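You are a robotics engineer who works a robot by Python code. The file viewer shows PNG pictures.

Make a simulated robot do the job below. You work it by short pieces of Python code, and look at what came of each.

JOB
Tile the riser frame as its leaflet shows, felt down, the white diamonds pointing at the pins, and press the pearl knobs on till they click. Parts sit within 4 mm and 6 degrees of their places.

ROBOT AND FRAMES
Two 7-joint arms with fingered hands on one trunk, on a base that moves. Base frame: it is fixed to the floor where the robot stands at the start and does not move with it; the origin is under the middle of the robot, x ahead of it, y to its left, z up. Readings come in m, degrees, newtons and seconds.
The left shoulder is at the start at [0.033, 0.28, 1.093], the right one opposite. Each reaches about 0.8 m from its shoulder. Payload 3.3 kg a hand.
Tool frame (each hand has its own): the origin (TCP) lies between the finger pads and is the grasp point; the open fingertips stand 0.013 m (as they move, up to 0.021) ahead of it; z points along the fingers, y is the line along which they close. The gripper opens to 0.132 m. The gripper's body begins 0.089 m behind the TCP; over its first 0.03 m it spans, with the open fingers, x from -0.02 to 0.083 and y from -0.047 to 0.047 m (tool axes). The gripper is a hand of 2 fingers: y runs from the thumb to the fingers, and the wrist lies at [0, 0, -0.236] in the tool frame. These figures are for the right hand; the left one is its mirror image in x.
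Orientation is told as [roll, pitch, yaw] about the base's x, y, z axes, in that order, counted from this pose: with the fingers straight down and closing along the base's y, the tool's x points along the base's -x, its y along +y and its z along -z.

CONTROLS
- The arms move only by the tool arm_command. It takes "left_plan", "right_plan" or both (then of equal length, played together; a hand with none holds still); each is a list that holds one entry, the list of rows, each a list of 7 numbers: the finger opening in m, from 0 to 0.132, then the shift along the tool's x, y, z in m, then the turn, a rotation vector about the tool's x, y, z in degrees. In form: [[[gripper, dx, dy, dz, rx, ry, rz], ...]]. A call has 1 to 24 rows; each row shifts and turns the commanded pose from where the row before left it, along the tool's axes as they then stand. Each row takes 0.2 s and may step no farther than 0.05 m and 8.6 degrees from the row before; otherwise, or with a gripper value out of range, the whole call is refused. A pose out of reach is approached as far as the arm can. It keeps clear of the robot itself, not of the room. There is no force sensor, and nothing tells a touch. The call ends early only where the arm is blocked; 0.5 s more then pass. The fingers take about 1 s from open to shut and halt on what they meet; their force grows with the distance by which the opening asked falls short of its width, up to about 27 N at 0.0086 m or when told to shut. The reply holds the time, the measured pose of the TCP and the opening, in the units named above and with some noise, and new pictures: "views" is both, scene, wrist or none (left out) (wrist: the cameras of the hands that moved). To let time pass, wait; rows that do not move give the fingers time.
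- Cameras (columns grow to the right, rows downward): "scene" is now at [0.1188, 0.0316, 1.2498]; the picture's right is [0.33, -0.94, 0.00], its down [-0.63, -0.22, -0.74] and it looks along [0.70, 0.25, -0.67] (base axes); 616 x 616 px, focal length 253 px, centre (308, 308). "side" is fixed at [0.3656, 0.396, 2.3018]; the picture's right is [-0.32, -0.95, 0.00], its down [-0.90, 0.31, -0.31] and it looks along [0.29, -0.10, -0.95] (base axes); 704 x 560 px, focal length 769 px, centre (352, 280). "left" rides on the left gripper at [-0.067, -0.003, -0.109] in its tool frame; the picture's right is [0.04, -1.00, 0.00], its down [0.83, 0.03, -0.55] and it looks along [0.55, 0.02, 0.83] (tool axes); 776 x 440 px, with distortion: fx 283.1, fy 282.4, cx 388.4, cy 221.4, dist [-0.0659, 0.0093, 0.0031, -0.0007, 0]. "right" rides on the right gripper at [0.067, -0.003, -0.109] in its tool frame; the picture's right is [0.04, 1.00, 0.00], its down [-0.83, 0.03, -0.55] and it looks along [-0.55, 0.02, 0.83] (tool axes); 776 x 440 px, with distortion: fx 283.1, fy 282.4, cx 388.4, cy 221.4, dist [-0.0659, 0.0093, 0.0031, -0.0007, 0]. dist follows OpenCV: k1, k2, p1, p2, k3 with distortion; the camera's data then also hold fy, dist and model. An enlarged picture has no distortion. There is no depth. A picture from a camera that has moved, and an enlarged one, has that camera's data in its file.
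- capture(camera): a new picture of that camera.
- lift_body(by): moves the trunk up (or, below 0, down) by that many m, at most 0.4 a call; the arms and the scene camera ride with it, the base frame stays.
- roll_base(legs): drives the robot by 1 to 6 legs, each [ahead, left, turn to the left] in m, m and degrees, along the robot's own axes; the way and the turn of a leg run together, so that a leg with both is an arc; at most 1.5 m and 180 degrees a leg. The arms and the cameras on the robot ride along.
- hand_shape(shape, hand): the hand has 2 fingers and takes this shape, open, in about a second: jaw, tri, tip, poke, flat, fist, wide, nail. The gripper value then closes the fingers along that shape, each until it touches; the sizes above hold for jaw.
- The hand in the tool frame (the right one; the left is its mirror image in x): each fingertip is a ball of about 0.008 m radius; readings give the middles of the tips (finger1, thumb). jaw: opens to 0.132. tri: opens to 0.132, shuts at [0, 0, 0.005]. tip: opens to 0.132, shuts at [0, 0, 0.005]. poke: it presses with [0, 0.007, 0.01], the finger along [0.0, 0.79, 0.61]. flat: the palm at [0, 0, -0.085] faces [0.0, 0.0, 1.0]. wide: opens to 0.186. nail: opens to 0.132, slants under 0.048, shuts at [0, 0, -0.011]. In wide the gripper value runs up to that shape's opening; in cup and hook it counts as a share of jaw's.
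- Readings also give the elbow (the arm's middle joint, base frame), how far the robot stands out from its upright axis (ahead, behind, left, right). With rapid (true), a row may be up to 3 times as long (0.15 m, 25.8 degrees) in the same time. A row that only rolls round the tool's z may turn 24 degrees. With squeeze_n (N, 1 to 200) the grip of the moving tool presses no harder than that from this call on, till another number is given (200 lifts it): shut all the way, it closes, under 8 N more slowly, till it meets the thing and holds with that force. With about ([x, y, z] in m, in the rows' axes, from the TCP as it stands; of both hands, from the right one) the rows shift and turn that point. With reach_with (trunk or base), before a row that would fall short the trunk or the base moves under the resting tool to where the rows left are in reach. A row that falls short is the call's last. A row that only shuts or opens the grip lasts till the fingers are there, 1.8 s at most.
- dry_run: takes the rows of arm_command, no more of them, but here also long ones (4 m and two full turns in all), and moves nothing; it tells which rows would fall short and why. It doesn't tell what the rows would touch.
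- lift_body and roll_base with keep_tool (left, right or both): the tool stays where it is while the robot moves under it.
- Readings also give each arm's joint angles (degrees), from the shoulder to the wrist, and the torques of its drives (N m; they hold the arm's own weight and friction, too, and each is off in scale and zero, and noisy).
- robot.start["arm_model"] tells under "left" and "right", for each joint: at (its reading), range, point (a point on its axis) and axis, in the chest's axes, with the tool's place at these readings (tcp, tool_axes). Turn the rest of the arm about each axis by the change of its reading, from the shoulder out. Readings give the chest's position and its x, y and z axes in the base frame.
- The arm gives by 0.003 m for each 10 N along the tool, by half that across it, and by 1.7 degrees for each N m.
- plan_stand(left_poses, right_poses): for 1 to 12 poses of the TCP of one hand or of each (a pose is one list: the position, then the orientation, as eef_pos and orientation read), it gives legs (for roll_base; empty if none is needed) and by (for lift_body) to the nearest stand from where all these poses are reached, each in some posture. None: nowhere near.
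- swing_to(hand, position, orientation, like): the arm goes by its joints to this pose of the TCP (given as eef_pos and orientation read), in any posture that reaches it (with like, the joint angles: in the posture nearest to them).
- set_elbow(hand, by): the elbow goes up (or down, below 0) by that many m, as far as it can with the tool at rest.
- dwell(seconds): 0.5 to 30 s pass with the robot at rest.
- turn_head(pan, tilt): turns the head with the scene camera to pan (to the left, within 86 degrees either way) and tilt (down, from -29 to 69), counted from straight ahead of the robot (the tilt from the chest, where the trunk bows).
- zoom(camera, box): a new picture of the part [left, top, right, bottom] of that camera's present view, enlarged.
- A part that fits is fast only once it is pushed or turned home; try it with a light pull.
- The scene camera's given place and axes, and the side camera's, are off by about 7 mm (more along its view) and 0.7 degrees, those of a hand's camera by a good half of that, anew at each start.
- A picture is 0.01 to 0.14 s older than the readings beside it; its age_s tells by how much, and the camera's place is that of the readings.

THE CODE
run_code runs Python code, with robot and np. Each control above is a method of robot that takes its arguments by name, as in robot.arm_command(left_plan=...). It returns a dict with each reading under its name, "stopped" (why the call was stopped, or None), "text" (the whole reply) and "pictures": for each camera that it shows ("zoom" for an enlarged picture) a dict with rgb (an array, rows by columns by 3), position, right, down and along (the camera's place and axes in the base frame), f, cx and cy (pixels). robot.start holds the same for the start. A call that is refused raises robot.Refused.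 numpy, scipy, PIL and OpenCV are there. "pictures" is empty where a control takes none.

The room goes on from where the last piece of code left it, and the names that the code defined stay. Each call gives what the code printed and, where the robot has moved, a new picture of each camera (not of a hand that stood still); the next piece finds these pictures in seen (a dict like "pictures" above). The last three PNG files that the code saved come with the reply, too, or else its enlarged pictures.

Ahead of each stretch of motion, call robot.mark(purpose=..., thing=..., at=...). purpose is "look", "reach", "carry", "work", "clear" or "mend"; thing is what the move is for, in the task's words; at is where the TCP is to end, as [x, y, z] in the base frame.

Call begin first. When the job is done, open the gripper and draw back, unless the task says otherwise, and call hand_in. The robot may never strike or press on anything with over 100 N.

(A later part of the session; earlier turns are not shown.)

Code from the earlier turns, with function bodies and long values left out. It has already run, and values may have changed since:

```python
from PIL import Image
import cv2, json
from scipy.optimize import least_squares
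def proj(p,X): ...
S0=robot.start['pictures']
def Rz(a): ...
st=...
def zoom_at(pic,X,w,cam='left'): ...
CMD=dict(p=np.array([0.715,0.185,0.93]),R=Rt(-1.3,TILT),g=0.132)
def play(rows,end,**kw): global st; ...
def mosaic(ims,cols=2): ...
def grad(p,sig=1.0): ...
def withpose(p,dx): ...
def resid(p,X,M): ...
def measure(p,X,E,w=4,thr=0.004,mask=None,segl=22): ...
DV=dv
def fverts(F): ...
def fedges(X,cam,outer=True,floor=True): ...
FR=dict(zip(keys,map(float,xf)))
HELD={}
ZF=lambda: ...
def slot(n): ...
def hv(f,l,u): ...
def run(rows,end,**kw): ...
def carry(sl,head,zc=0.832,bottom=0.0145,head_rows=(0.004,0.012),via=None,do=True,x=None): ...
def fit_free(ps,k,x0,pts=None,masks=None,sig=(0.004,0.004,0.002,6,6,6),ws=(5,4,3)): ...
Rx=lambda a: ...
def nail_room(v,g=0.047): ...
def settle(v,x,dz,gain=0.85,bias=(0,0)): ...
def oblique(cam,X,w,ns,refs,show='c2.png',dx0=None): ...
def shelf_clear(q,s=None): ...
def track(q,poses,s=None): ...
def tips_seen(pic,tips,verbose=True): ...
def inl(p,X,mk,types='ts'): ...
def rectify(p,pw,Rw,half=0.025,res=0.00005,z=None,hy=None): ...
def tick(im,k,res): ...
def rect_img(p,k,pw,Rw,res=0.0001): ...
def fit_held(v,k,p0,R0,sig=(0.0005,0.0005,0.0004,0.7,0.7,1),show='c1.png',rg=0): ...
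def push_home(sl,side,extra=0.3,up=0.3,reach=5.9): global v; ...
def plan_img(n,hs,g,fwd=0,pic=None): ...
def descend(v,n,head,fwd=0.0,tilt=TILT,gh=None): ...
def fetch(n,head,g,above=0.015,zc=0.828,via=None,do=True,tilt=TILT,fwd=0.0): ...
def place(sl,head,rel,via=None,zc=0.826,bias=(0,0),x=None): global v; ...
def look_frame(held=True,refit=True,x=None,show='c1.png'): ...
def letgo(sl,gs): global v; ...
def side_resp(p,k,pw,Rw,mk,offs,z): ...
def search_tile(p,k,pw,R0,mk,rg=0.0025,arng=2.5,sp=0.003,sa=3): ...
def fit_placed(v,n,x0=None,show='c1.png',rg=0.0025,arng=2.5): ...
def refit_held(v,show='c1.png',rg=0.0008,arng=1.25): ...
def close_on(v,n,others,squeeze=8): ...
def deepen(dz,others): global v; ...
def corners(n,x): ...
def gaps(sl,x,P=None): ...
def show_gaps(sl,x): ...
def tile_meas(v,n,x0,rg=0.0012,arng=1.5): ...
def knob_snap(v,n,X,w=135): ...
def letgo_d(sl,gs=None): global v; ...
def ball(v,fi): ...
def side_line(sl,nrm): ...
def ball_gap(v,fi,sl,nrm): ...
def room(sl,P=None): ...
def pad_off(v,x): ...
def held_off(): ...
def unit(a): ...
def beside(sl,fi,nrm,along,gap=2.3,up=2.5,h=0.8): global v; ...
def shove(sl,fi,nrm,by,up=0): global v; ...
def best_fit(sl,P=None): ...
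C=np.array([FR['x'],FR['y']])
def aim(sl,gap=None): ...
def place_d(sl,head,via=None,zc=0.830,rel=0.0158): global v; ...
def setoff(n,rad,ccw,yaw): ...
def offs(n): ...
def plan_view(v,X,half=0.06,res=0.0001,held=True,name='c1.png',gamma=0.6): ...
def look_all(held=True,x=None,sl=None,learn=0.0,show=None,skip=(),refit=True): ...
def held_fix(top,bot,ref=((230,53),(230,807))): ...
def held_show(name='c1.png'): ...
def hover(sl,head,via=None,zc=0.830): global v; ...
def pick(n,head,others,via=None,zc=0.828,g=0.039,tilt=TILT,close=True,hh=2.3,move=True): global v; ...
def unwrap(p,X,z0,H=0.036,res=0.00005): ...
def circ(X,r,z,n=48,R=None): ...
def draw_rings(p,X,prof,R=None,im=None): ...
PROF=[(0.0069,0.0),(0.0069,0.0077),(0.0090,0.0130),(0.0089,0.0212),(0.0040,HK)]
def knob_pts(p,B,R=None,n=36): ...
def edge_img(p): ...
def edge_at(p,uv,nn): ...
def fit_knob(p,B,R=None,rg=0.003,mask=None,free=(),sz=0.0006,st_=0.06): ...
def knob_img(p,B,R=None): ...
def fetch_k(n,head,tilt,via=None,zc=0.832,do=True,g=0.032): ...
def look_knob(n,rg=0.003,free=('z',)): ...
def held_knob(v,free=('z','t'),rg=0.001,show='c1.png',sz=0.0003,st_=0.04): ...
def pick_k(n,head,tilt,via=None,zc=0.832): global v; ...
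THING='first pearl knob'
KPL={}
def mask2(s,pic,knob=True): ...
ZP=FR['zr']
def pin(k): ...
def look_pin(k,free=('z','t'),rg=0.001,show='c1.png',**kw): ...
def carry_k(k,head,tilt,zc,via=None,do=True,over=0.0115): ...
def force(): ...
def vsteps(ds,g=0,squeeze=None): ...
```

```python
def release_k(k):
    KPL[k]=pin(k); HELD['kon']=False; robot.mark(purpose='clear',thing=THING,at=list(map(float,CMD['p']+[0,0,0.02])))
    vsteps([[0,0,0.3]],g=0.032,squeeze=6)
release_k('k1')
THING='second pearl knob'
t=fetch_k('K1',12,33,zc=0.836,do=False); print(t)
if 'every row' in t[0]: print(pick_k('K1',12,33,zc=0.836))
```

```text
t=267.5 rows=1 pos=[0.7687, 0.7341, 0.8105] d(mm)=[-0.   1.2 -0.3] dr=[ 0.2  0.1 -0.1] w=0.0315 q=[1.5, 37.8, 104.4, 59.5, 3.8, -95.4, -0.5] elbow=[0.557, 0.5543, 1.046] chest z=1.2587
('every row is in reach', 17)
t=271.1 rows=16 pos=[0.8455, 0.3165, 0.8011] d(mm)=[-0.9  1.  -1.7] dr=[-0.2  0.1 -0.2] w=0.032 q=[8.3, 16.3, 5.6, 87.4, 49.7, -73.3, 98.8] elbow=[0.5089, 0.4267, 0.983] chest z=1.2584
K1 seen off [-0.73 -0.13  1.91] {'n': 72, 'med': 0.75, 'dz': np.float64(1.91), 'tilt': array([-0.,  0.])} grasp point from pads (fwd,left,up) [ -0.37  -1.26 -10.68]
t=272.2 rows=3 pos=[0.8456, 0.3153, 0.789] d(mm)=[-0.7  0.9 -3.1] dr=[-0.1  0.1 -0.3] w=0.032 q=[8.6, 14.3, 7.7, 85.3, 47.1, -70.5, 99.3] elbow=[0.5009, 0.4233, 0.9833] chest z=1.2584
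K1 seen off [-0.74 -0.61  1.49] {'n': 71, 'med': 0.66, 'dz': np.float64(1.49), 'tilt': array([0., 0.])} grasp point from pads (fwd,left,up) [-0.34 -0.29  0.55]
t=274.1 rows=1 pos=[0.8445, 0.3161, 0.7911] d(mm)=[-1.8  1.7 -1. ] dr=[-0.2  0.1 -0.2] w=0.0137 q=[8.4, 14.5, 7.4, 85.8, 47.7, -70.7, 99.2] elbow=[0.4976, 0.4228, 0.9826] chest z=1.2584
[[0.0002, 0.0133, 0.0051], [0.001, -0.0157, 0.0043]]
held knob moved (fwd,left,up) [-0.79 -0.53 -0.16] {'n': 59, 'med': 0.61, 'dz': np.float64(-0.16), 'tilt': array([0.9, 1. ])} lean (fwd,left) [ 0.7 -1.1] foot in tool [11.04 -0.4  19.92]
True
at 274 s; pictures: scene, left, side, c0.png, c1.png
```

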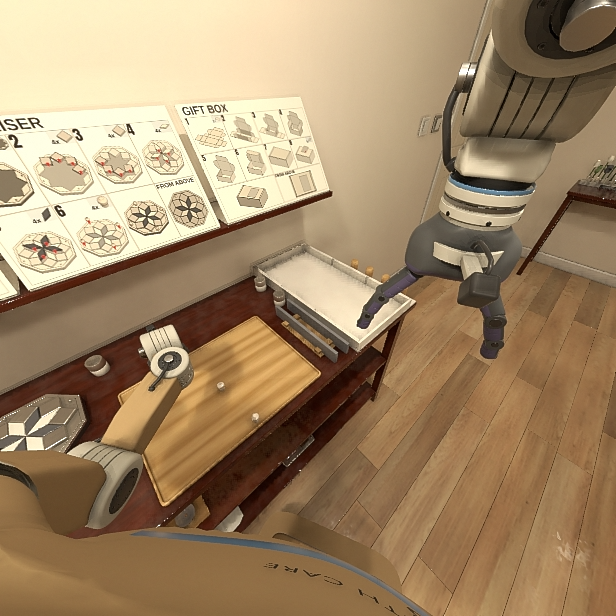

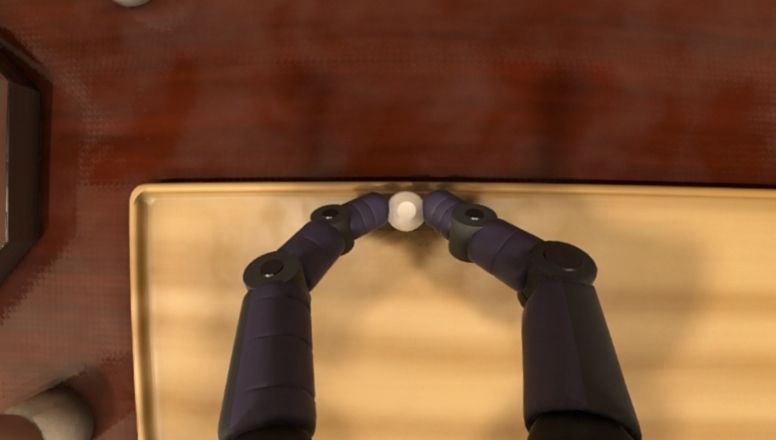

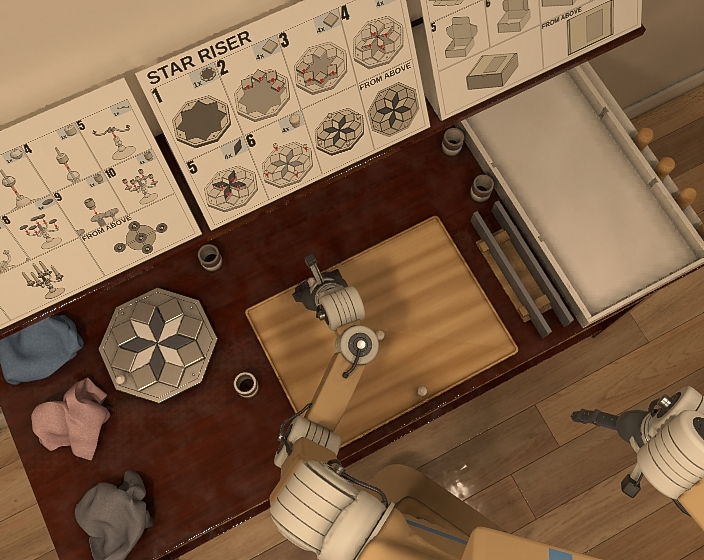

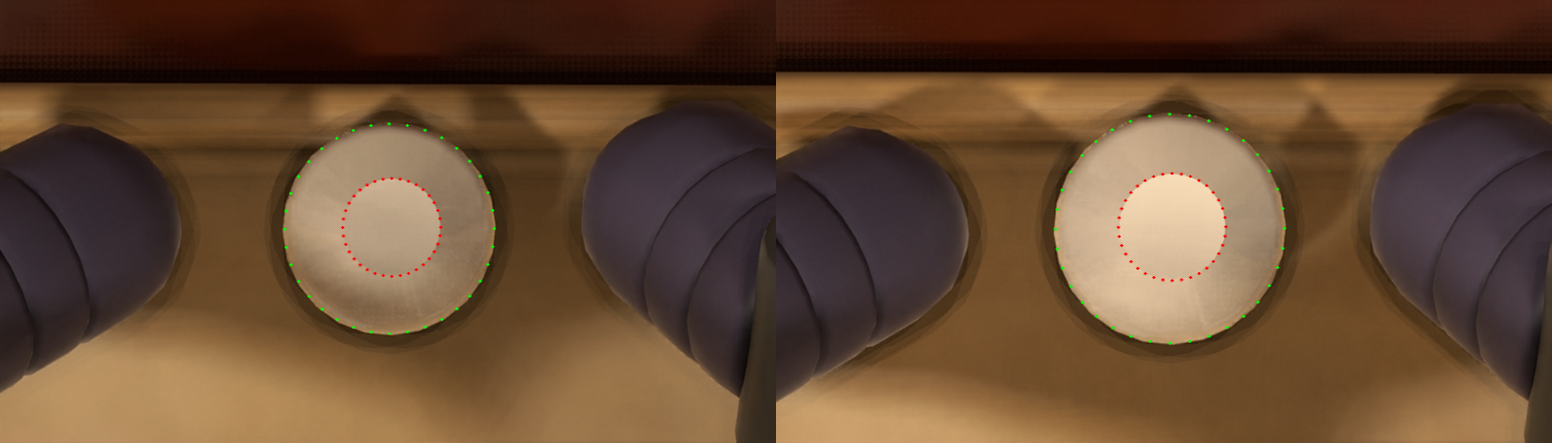

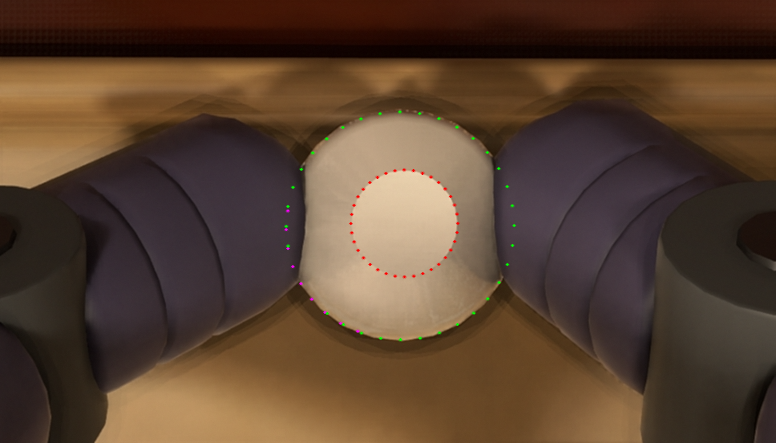

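```python
PROF[3]=(0.00897,0.0212)
t=carry_k('k0',14,33,0.831,via=(-0.025,0),do=False); print(t)
if 'every row' in t[0]: carry_k('k0',14,33,0.831,via=(-0.025,0),over=0.012); v=look_pin('k0',sz=0.001,st_=0.02); TAU0=np.array(st['left_joint torques'])
```

```text
('every row is in reach', 15)
t=277.5 rows=15 pos=[0.9045, 0.7031, 0.8151] d(mm)=[-0.3  1.9 -2. ] dr=[-0.   0.1 -0.3] w=0.0136 q=[13.2, 31.8, 95.6, 62.0, -3.3, -63.8, 61.3] elbow=[0.5725, 0.5002, 1.0309] chest z=1.2588
shelf [0.1   0.041]
frame: pose corr [-0.41 -0.19 -0.  ] [-0.    0.01  0.16]  actual-cmd [-0.18  1.79 -1.63] [-0.07  0.15 -0.1 ] n 29 med 0.29
tiles: corr [ 0.    0.27  0.04 -0.04] {'s6': [0.2, 0.3, 0.0], 's7': [0.4, 0.2, -0.5], 's1': [-0.3, -0.1, -0.0], 'w0': [0.2, -0.1, -0.7], 'w1': [0.2, 0.0, 0.2], 'd0': [-0.1, 0.1, -0.1]}
TCP over tiles 26.15
held knob moved (fwd,left,up) [ 1.1  -0.03 -1.29] {'n': 57, 'med': 0.3, 'dz': np.float64(-1.29), 'tilt': array([-0.1, -1.6])} lean (fwd,left) [-0.8 -0.7] foot in tool [10.82 -0.43 21.6 ]
foot from pin (fwd,left,over plate) [2.2  1.27 9.82] tips [[0.0002, 0.0133, 0.0051], [0.001, -0.0157, 0.0043]]
at 278 s; pictures: scene, left, side, c1.png
```

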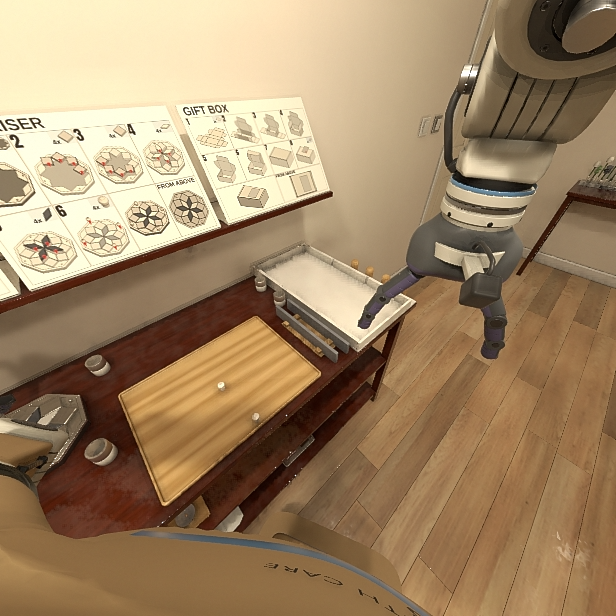

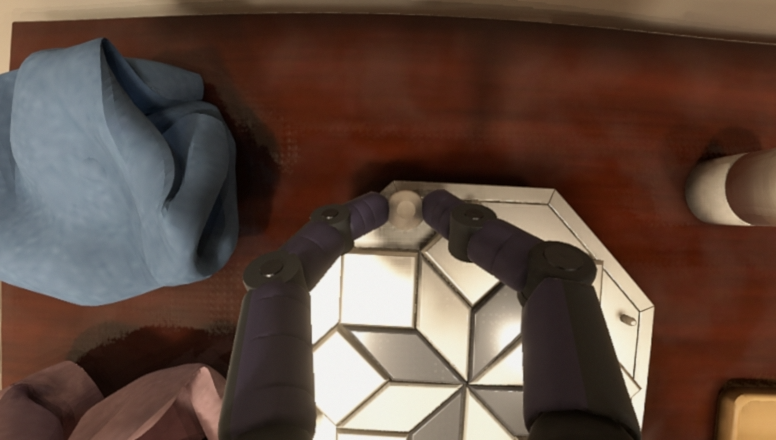

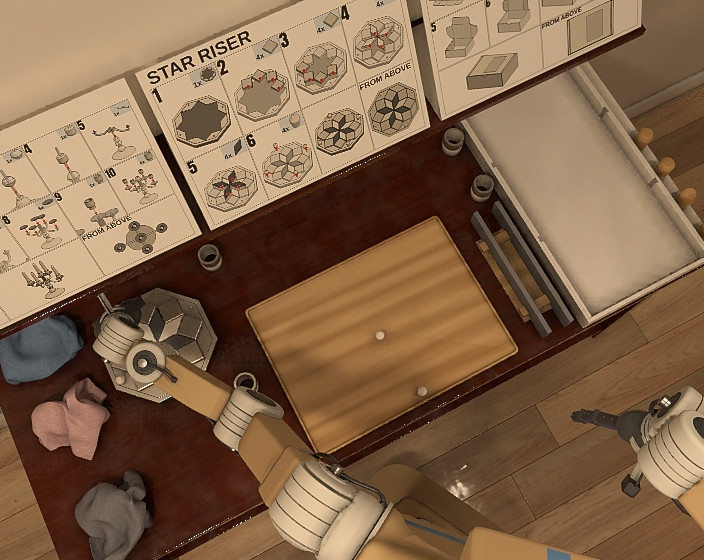

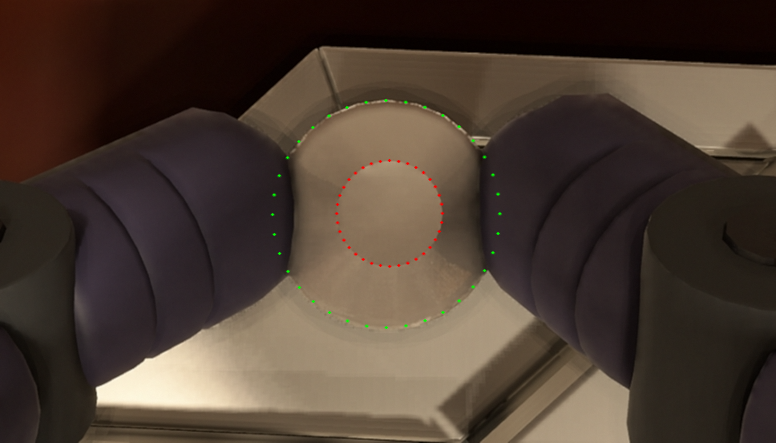

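```python
robot.mark(purpose='work',thing=THING,at=list(map(float,CMD['p']+hv(-2,-1,-10)*1e-3)))
vsteps([hv(-1.2,-0.7,0),hv(-0.5,-0.3,-0.4)]); v=look_pin('k0',sz=0.0005,st_=0.01); TAU0=np.array(st['left_joint torques'])
```

```text
t=278.1 rows=2 pos=[0.9043, 0.7008, 0.8164] d(mm)=[ 0.9  1.  -0.3] dr=[ 0.1  0.1 -0.1] w=0.0136 q=[13.3, 31.4, 95.4, 62.7, -3.2, -64.1, 61.4] elbow=[0.5702, 0.4935, 1.0255] chest z=1.2588
frame: pose corr [-0.14  0.46 -0.19] [0.01 0.   0.1 ]  actual-cmd [ 0.39  1.74 -0.56] [ 0.09  0.18 -0.03] n 28 med 0.19
tiles: corr [ 0.21  0.24 -0.11 -0.02] {'s6': [0.3, 0.3, 0.1], 's7': [0.4, 0.0, 0.5], 's1': [-0.3, -0.1, 0.1], 'w0': [0.3, -0.1, -0.7], 'w1': [-0.1, 0.2, 0.0], 'd0': [-0.1, 0.1, -0.1]}
TCP over tiles 26.68
held knob moved (fwd,left,up) [ 0.08 -0.03  0.09] {'n': 57, 'med': 0.3, 'dz': np.float64(0.09), 'tilt': array([ 0. , -0.3])} lean (fwd,left) [-1.1 -0.8] foot in tool [10.69 -0.46 21.57]
foot from pin (fwd,left,over plate) [ 1.33  0.05 10.44] tips [[0.0002, 0.0133, 0.0051], [0.001, -0.0157, 0.0043]]
at 278 s; pictures: scene, side, c1.png
```

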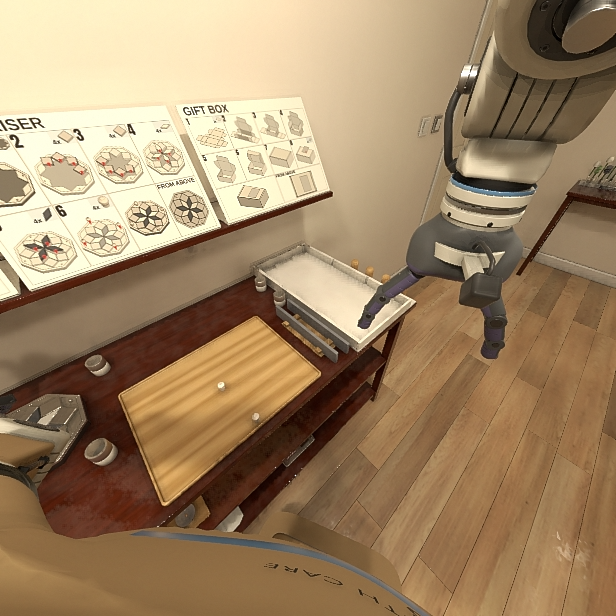

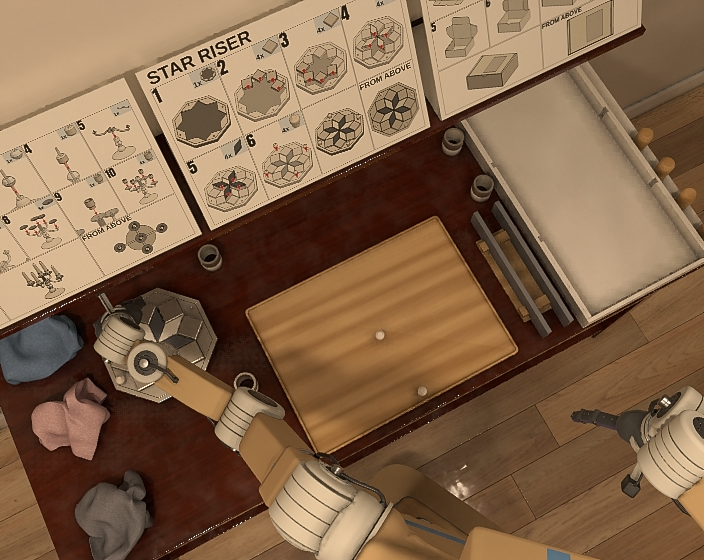

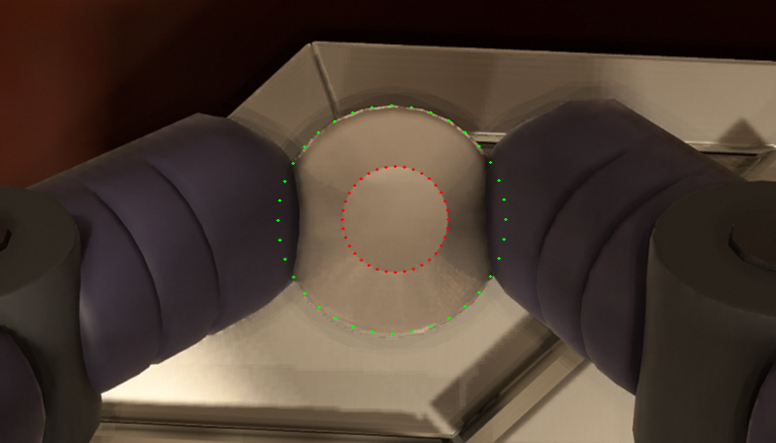

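```python
vsteps([hv(-1.0,0.05,-1.0),hv(0,0,-2.3),hv(0,0,-2.5),hv(0,0,-2.0)]); v=look_pin('k0',sz=0.002,st_=0.03); force()
```

```text
t=279.1 rows=4 pos=[0.9023, 0.7014, 0.8081] d(mm)=[-0.1  1.8 -0.8] dr=[ 0.1  0.1 -0.1] w=0.0136 q=[13.1, 31.0, 95.9, 61.7, -3.4, -62.7, 61.1] elbow=[0.5681, 0.4965, 1.031] chest z=1.2588
frame: pose corr [ 0.15 -0.09 -0.03] [ 0.  -0.   0.1]  actual-cmd [-0.51  1.58 -0.5 ] [ 0.05  0.16 -0.03] n 26 med 0.2
tiles: corr [ 0.31  0.06 -0.15 -0.01] {'s6': [0.7, 0.3, -0.2], 's7': [-0.2, -0.1, 0.4], 's1': [-0.3, -0.1, 0.1], 'w0': [0.3, -0.1, -0.5], 'w1': [-0.2, 0.2, -0.1], 'd0': [-0.1, 0.1, 0.0]}
TCP over tiles 18.89
held knob moved (fwd,left,up) [0.56 0.02 0.26] {'n': 57, 'med': 0.48, 'dz': np.float64(0.25), 'tilt': array([ 0.4, -1.5])} lean (fwd,left) [-2.6 -0.8] foot in tool [10.08 -0.44 21.65]
foot from pin (fwd,left,over plate) [ 0.04 -0.05  2.91] tips [[0.0002, 0.0133, 0.0051], [0.001, -0.0157, 0.0043]]
hand pushes (fwd,left,up) N [-0.7  0.1  0.2] dtau [-0.69 -0.43  0.12  0.09 -0.08 -0.07  0.  ]
at 279 s; pictures: scene, left, side, c1.png
```

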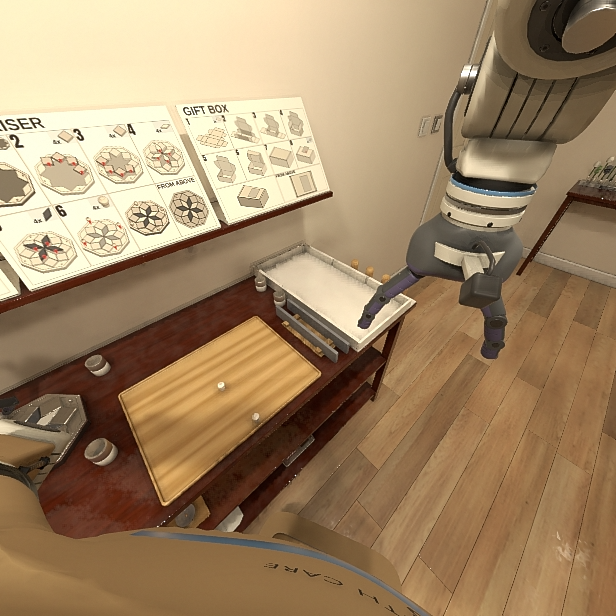

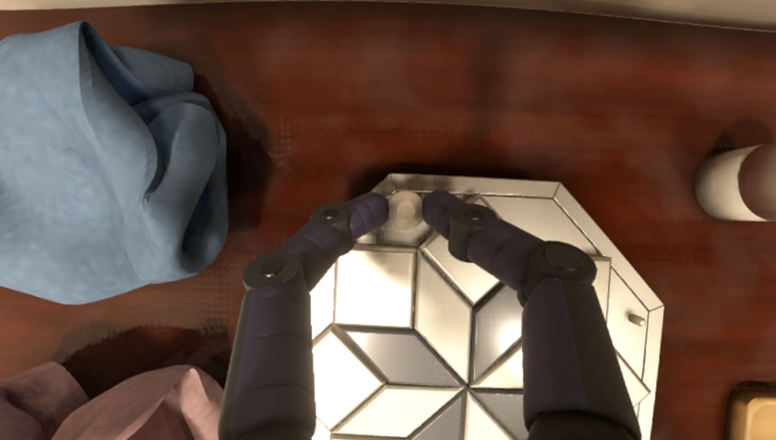

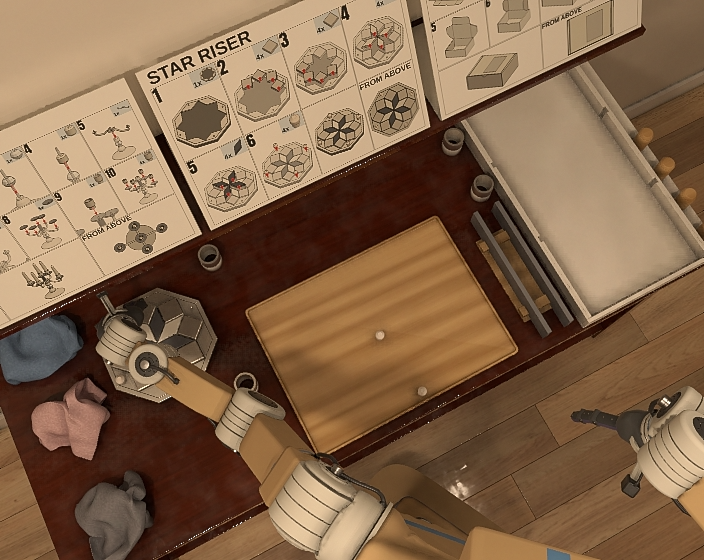

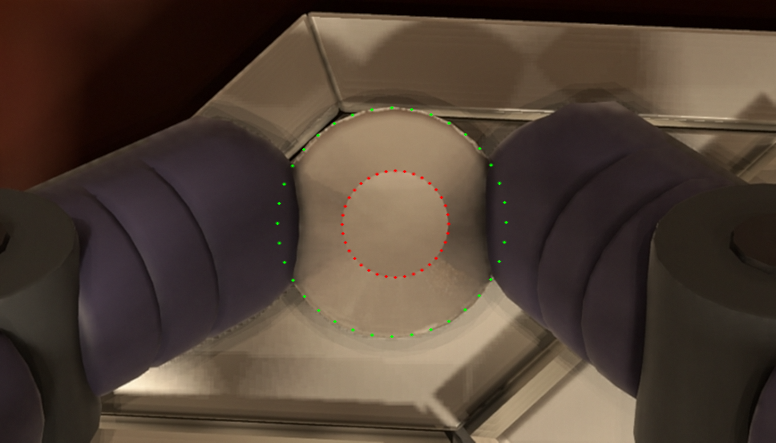

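```python
vsteps([hv(0.5,0,-1.2),hv(0.2,0,-2),hv(0.5,0,-2.5),hv(0.6,0,-2.5),hv(0.4,0,-1.8)],squeeze=22); v=look_pin('k0',sz=0.002,rg=0.002,st_=0.05); force()
```

```text
t=280.4 rows=5 pos=[0.9021, 0.7013, 0.8048] d(mm)=[-2.4  1.1  5.9] dr=[ 0.3 -0.2 -0.1] w=0.0136 q=[12.9, 31.8, 96.1, 59.2, -3.4, -60.7, 60.8] elbow=[0.5672, 0.5008, 1.0298] chest z=1.2567
frame: pose corr [0.73 0.   0.21] [-0.01  0.    0.07]  actual-cmd [-1.19  1.34  6.26] [ 0.29 -0.17 -0.09] n 26 med 0.1
tiles: corr [ 0.13  0.19 -0.05 -0.05] {'s6': [0.4, 0.2, 0.1], 's7': [-0.0, 0.1, -0.2], 's1': [-0.3, -0.1, 0.2], 'w0': [0.2, -0.1, -0.7], 'd0': [-0.1, 0.1, -0.0]}
TCP over tiles 15.75
held knob moved (fwd,left,up) [-1.29  0.28  1.47] {'n': 45, 'med': 0.48, 'dz': np.float64(1.49), 'tilt': array([-0.4,  2.3])} lean (fwd,left) [-0.6 -1.1] foot in tool [10.35 -0.15 19.72]
foot from pin (fwd,left,over plate) [0.24 0.4  1.26] tips [[0.0002, 0.0133, 0.0051], [0.0, -0.0133, 0.004]]
hand pushes (fwd,left,up) N [  3.1   2.8 -15. ] dtau [-2.57 -5.61  1.04 -4.92  0.87 -0.91  0.01]
at 280 s; pictures: scene, side, c1.png
```

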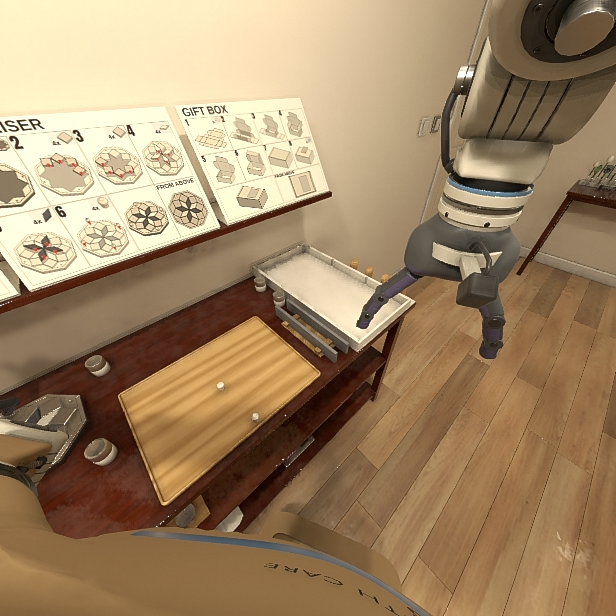

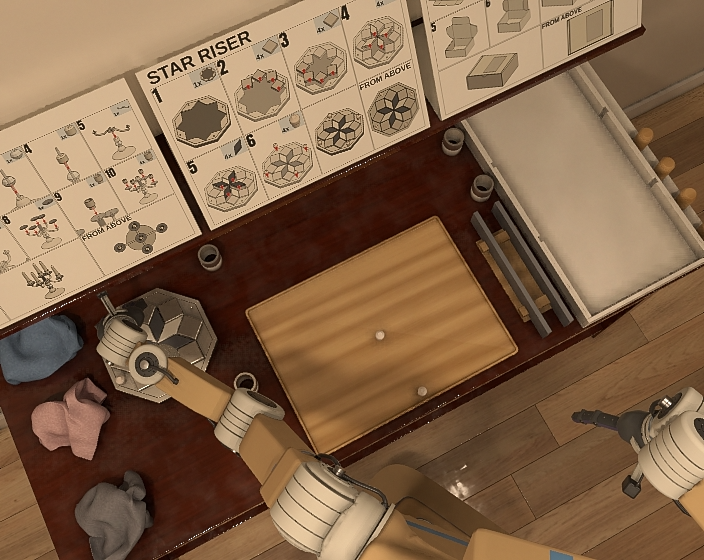

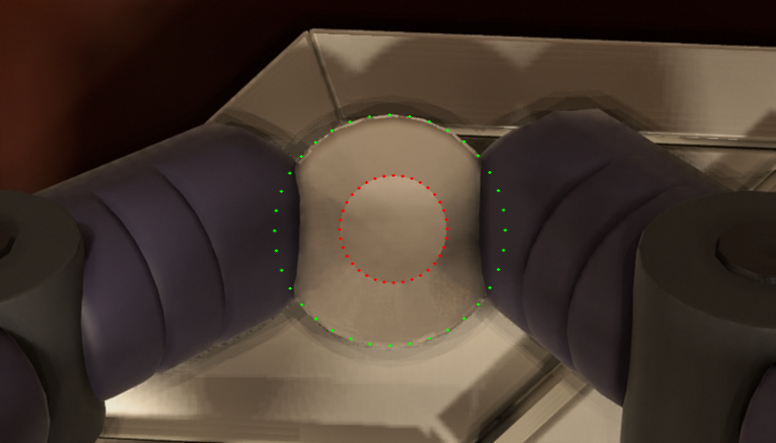

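```python
vsteps([hv(-0.8,0,4.2),hv(-0.5,0,3.2)])
vsteps([hv(0,0,0),hv(0,0,0.5),hv(0,0,1.6),hv(0,0,2.0)],squeeze=1); v=look_pin('k0',sz=0.004,rg=0.002,st_=0.02); force()
```

```text
t=281.0 rows=2 pos=[0.9028, 0.7025, 0.805] d(mm)=[-0.4  2.6 -1.3] dr=[ 0.1  0.1 -0.1] w=0.0138 q=[13.0, 31.5, 96.1, 60.4, -3.3, -61.9, 60.8] elbow=[0.5686, 0.4983, 1.0302] chest z=1.2582
t=282.3 rows=4 pos=[0.9024, 0.7013, 0.8108] d(mm)=[-0.8  1.4  0.4] dr=[ 0.   0.2 -0. ] w=0.0117 q=[13.2, 31.1, 95.8, 62.0, -3.1, -63.1, 60.9] elbow=[0.569, 0.4973, 1.0277] chest z=1.2587
frame: pose corr [ 0.19 -0.47 -0.52] [ 0.02 -0.01  0.06]  actual-cmd [-1.06  1.45 -0.34] [ 0.04  0.23 -0.04] n 26 med 0.24
tiles: corr [ 0.63 -0.05 -0.18 -0.  ] {'s6': [0.9, 0.2, -0.2], 's7': [0.4, -0.1, -0.4], 's1': [-0.2, 0.0, 0.3], 'w0': [0.1, -0.1, -0.2], 'w1': [-0.1, 0.1, -0.0], 'd0': [-0.1, 0.1, 0.0]}
TCP over tiles 20.52
held knob moved (fwd,left,up) [ 1.14  0.16 -3.89] {'n': 57, 'med': 0.54, 'dz': np.float64(-3.89), 'tilt': array([-0.2, -0.4])} lean (fwd,left) [-0.5 -0.7] foot in tool [11.5   0.   23.61]
foot from pin (fwd,left,over plate) [0.49 0.24 2.12] tips [[0.0001, 0.0139, 0.0066], [-0.0002, -0.016, 0.0056]]
hand pushes (fwd,left,up) N [ 0.5 -0.1  2.7] dtau [ 0.12  1.86 -0.23  0.92 -0.24  0.36 -0.03]
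at 282 s; pictures: scene, left, side, c1.png
```

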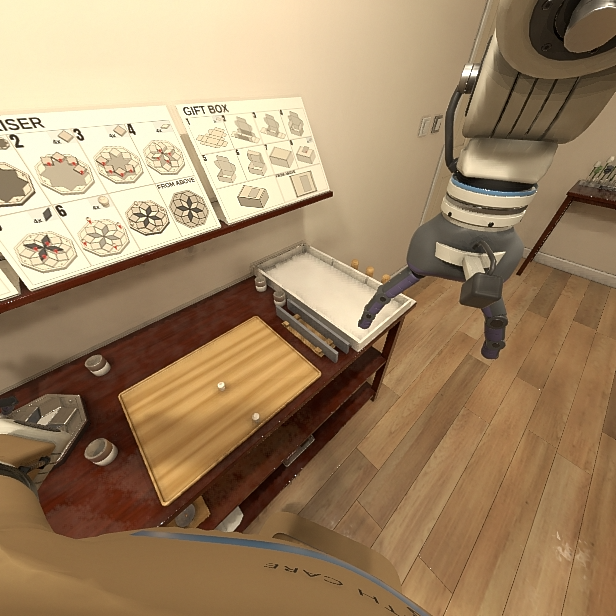

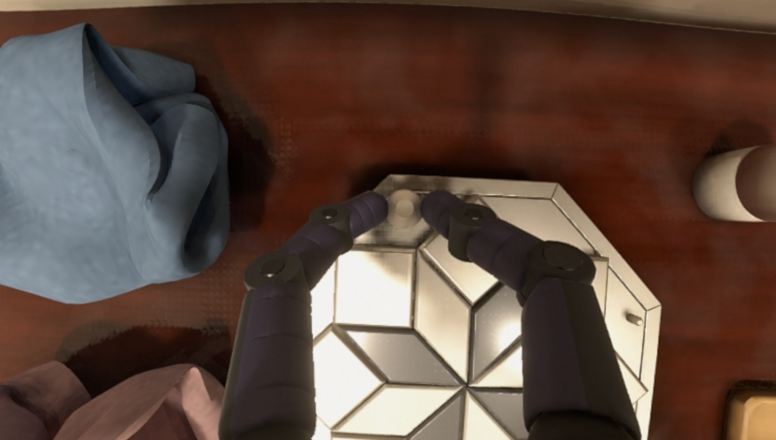

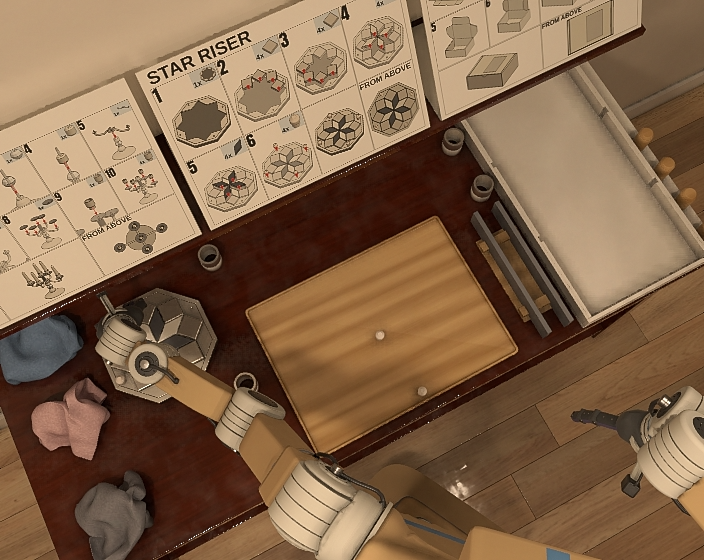

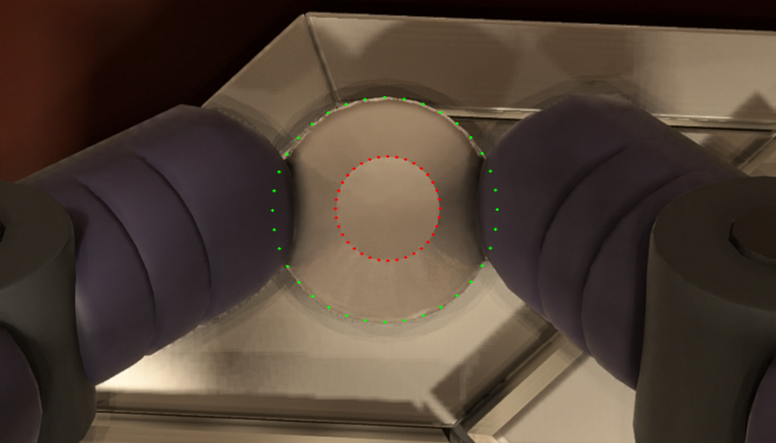

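```python
release_k('k0')
THING='third pearl knob'
t=fetch_k('K2',-20,29,zc=0.834,do=False); print(t)
if 'every row' in t[0]: print(pick_k('K2',-20,29,zc=0.834))
def side_knobs(ks):
    ims=[]
    for k in ks:
        p=withpose(zoom_at(withpose(S0['side'],DV['side']),pin(k)+[0,0,0.014],118,'side'),DV['side']); B,R,i=fit_knob(p,pin(k),rg=0.003); c=np.array(p['position']); d=(B-pin(k))[:2]; h=(pin(k)-c)[:2]; L=np.linalg.norm(h)
        print(k,'side: off',(d*1e3).round(2),'= higher by',round(float(d@h/L*(c[2]-0.8)/L*1e3),2),'across',round(float(np.cross(h/L,d)*1e3),2),i)
        u=proj(p,B+[0,0,0.012])[0].astype(int); ims.append(cv2.resize(p['rgb'][u[1]-70:u[1]+70,u[0]-70:u[0]+70],(420,420),interpolation=cv2.INTER_CUBIC))
    return mosaic(ims,4)
Image.fromarray(side_knobs(['k0','k1'])).save('c2.png')
```

```text
t=283.4 rows=1 pos=[0.9033, 0.7014, 0.8113] d(mm)=[0.1 1.5 0.6] dr=[-0.   0.2 -0.2] w=0.0312 q=[13.2, 31.1, 95.8, 62.0, -3.2, -63.1, 60.9] elbow=[0.5684, 0.4953, 1.0278] chest z=1.2587
('every row is in reach', 19)
t=287.4 rows=18 pos=[0.6934, 0.2192, 0.8007] d(mm)=[-1.1  0.8 -2.3] dr=[ 0.2  0.1 -0.1] w=0.0315 q=[-7.5, 23.0, -13.9, 113.5, 21.5, -81.1, 122.4] elbow=[0.4805, 0.504, 0.9876] chest z=1.2588
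K2 seen off [ 0.04 -0.32  1.3 ] {'n': 72, 'med': 0.59, 'dz': np.float64(1.3), 'tilt': array([ 0., -0.])} grasp point from pads (fwd,left,up) [  0.83  -0.81 -11.13]
t=288.2 rows=3 pos=[0.6938, 0.2181, 0.7899] d(mm)=[-1.2  0.5 -2. ] dr=[ 0.2  0.  -0.1] w=0.0315 q=[-7.8, 22.7, -13.2, 111.4, 17.3, -78.8, 125.9] elbow=[0.4773, 0.5047, 0.9859] chest z=1.2588
K2 seen off [ 0.29 -0.92  1.35] {'n': 72, 'med': 0.51, 'dz': np.float64(1.35), 'tilt': array([-0., -0.])} grasp point from pads (fwd,left,up) [ 0.1  -0.29 -0.58]
t=289.5 rows=1 pos=[0.6941, 0.2182, 0.7899] d(mm)=[-0.9  0.6 -2. ] dr=[ 0.2  0.  -0.1] w=0.013 q=[-7.8, 22.7, -13.1, 111.4, 17.3, -78.8, 125.9] elbow=[0.4773, 0.5047, 0.9859] chest z=1.2588
[[0.0003, 0.0164, 0.0056], [0.0006, -0.0132, 0.0049]]
held knob moved (fwd,left,up) [0.07 1.71 0.15] {'n': 63, 'med': 0.47, 'dz': np.float64(0.15), 'tilt': array([ 0.2, -1.3])} lean (fwd,left) [-1.1 -0.6] foot in tool [ 9.23  1.77 21.99]
True
k0 side: off [-0.17  2.01] = higher by 2.02 across 1.83 {'n': 88, 'med': 0.21, 'dz': np.float64(-0.0), 'tilt': array([-0.,  0.])}
k1 side: off [-0.38  2.1 ] = higher by 2.96 across 1.86 {'n': 88, 'med': 0.24, 'dz': np.float64(0.0), 'tilt': array([-0.,  0.])}
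at 290 s; pictures: scene, left, side, c0.png, c1.png, c2.png
```

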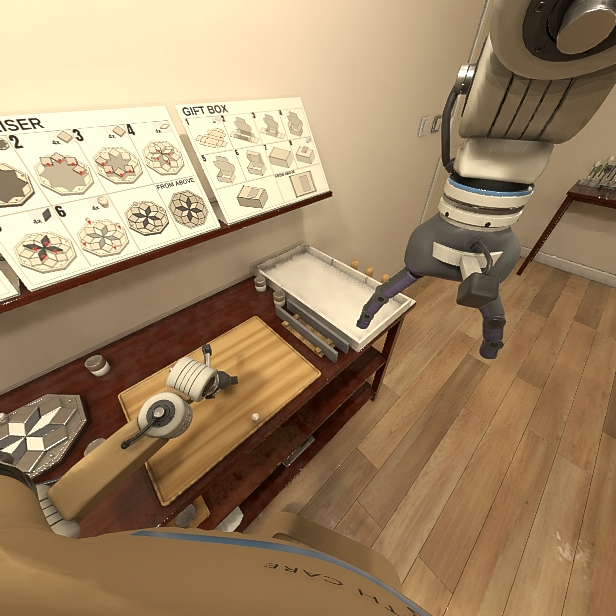

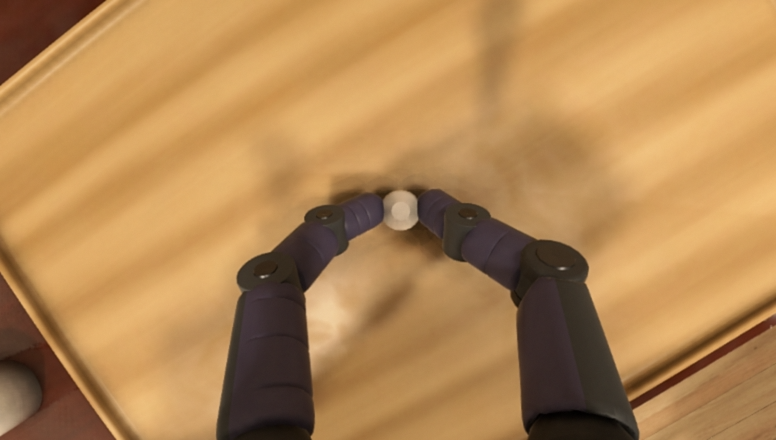

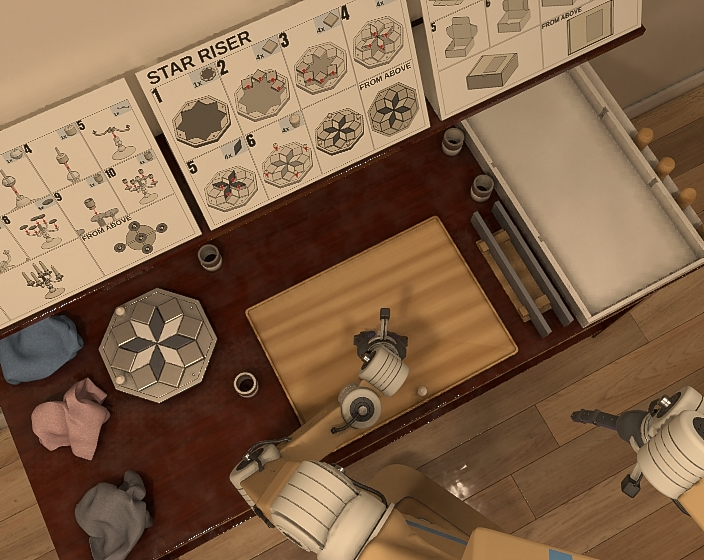

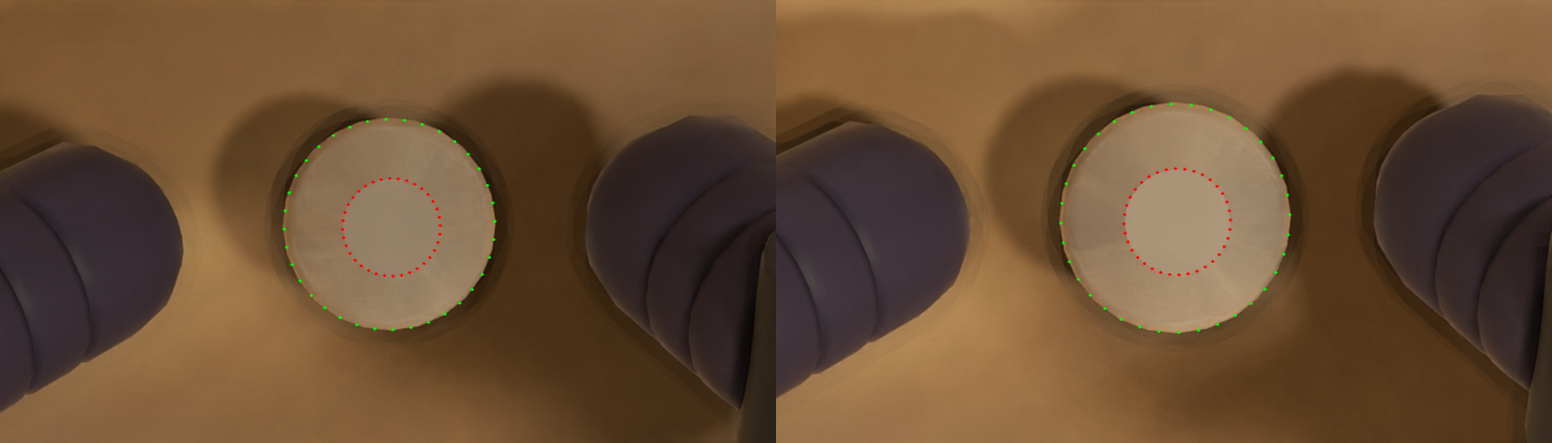

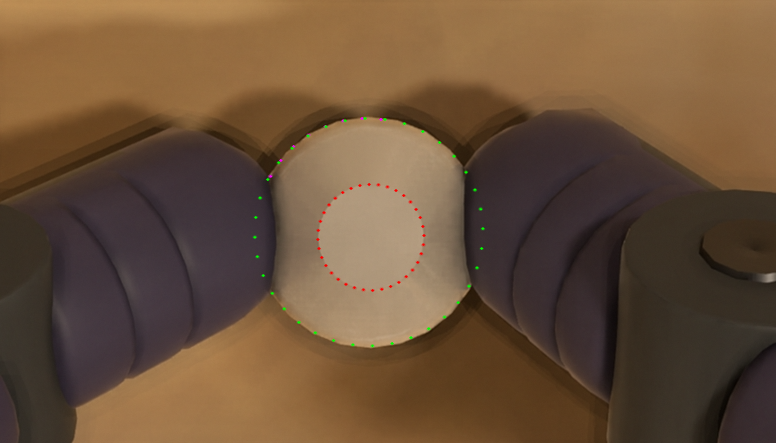

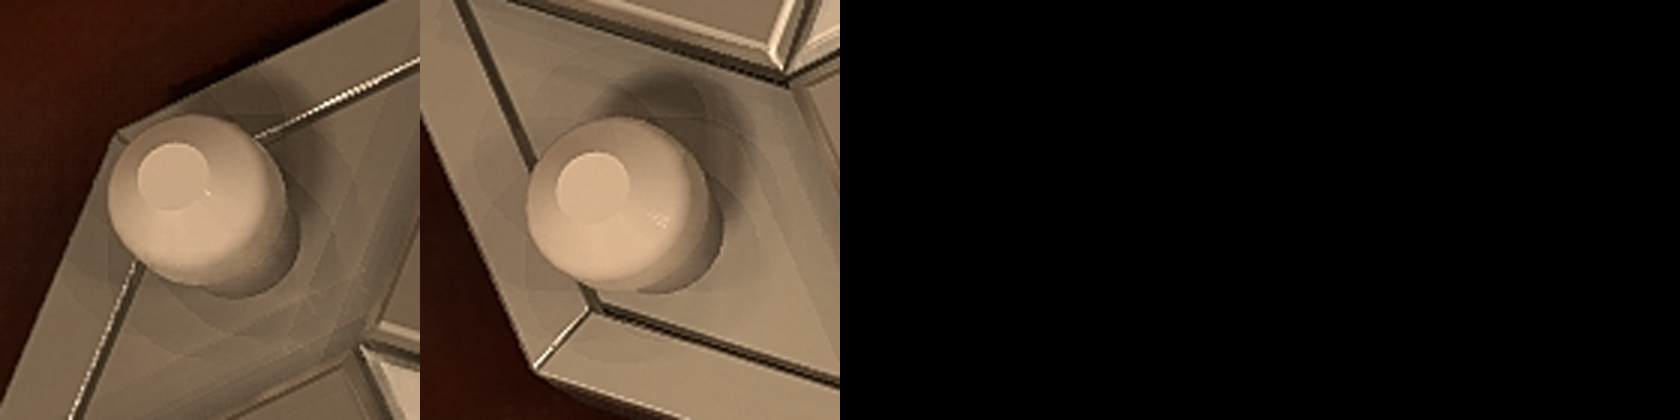

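```python
def side_frame():
    base=withpose(S0['side'],DV['side']); Z=[withpose(zoom_at(base,np.r_[slot(k)[:2]*0.7+0.3*C,0.785],118,'side'),DV['side']) for k in ('k0','k1','k2','k3')]
    for p in Z: grad(p)
    F=lambda x:{**FR,'x':FR['x']+x[0],'y':FR['y']+x[1],'a':FR['a']+x[2],'Ro':FR['Ro']+x[3]}; x=np.array([-0.0003,0.002,0,0])
    for w in (6,4,3,2):
        X=fverts(F(x)); MM=[measure(p,X,[e for e in fedges(X,p['position'],floor=False) if e[0]>=32],w,thr=0.008,segl=30) for p in Z]
        x=least_squares(lambda x:np.concatenate([resid(p,fverts(F(x)),M) for p,M in zip(Z,MM) if len(M)]),x,x_scale=[1e-3,1e-3,1,1e-3],loss='soft_l1',f_scale=0.5).x
    print('frame in the side camera: shift mm',(x[:2]*1e3).round(2),'turn',round(x[2],2),'size',round(x[3]*1e3,2),[len(M) for M in MM]); return x,Z
def side_knobs(ks):
    x,Z=side_frame(); ims=[]
    for k in ks:
        P0=np.r_[C+x[:2]+Rz(x[2])[:2,:2]@(slot(k)[:2]-C)*(1+x[3]/FR['Ro']),ZP]; p=Z[int(k[1])]; B,R,i=fit_knob(p,P0,rg=0.002); c=np.array(p['position']); d=(B-P0)[:2]; h=(P0-c)[:2]; L=np.linalg.norm(h); h=h/L
        print(k,'off',(d*1e3).round(2),'= higher by',round(float(d@h*(c[2]-0.8)/L*1e3),2),'across',round(float((h[0]*d[1]-h[1]*d[0])*1e3),2),i)
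        u=proj(p,B+[0,0,0.012])[0].astype(int); ims.append(cv2.resize(p['rgb'][u[1]-70:u[1]+70,u[0]-70:u[0]+70],(420,420),interpolation=cv2.INTER_CUBIC))
    return mosaic(ims,4)
side_knobs(['k0','k1'])
z=robot.zoom(camera='scene',box=[0,380,103,483])['pictures']['zoom']; Image.fromarray((255*(z['rgb']/255.)**0.75).astype(np.uint8)).save('c0.png')
```

```text
frame in the side camera: shift mm [-0.55  1.93] turn -0.04 size 0.08 [23, 25, 24, 24]
k0 off [0.31 0.12] = higher by 0.8 across -0.05 {'n': 88, 'med': 0.21, 'dz': np.float64(-0.0), 'tilt': array([-0.,  0.])}
k1 off [0.14 0.11] = higher by 0.5 across -0.01 {'n': 88, 'med': 0.21, 'dz': np.float64(-0.0), 'tilt': array([-0.,  0.])}
at 290 s; pictures: c0.png
```

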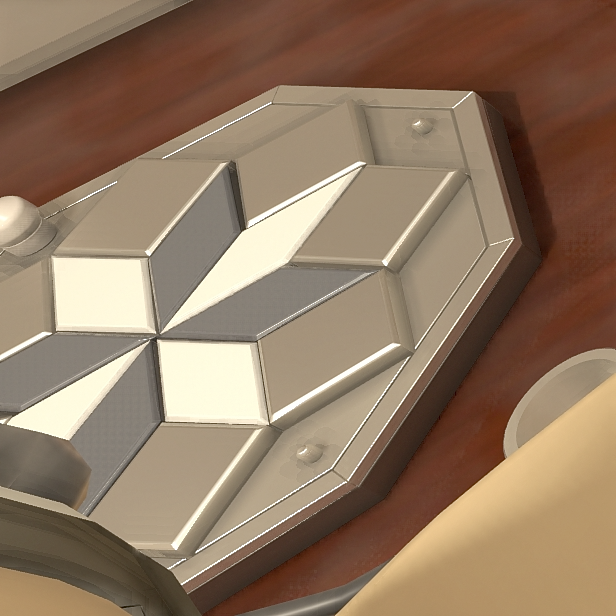

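```python
HELD['p']=HELD['p']-v.R.T@np.array([0,0,0.001])
t=carry_k('k3',-36,29,0.829,do=False,over=0.012); print(t)
if 'every row' in t[0]: carry_k('k3',-36,29,0.829,over=0.012); v=look_pin('k3',sz=0.0005,st_=0.015); TAU0=np.array(st['left_joint torques'])
```

```text
('every row is in reach', 15)
t=293.6 rows=15 pos=[0.8702, 0.5649, 0.8173] d(mm)=[-1.2  0.4 -1.8] dr=[ 0.4  0.1 -0.2] w=0.0112 q=[26.3, 26.3, 95.9, 72.8, 11.5, -90.9, -2.1] elbow=[0.5879, 0.4379, 1.0309] chest z=1.2571
shelf [0.1   0.038]
frame: pose corr [ 0.08 -0.01  0.17] [0.01 0.   0.01]  actual-cmd [-1.32  0.27 -0.96] [ 0.46  0.16 -0.2 ] n 27 med 0.07
tiles: corr [-0.03 -0.3   0.12 -0.06] {'s6': [0.1, 0.1, -0.1], 's0': [-0.6, -0.4, 0.2], 's1': [-0.2, -0.3, 0.2], 's5': [0.3, -0.5, -0.0], 'w3': [0.1, -0.1, 0.4], 'w2': [-0.1, -0.1, 0.2], 'd2': [-0.2, 0.2, 0.4]}
TCP over tiles 28.89
held knob moved (fwd,left,up) [1.07 0.44 0.38] {'n': 57, 'med': 0.44, 'dz': np.float64(0.38), 'tilt': array([-0.2,  1. ])} lean (fwd,left) [-0.2 -0. ] foot in tool [ 8.59  2.2  23.05]
foot from pin (fwd,left,over plate) [ 0.93 -0.07 12.23] tips [[-0.0001, 0.0169, 0.0054], [0.0006, -0.0132, 0.0049]]
at 294 s; pictures: scene, left, side, c1.png
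```

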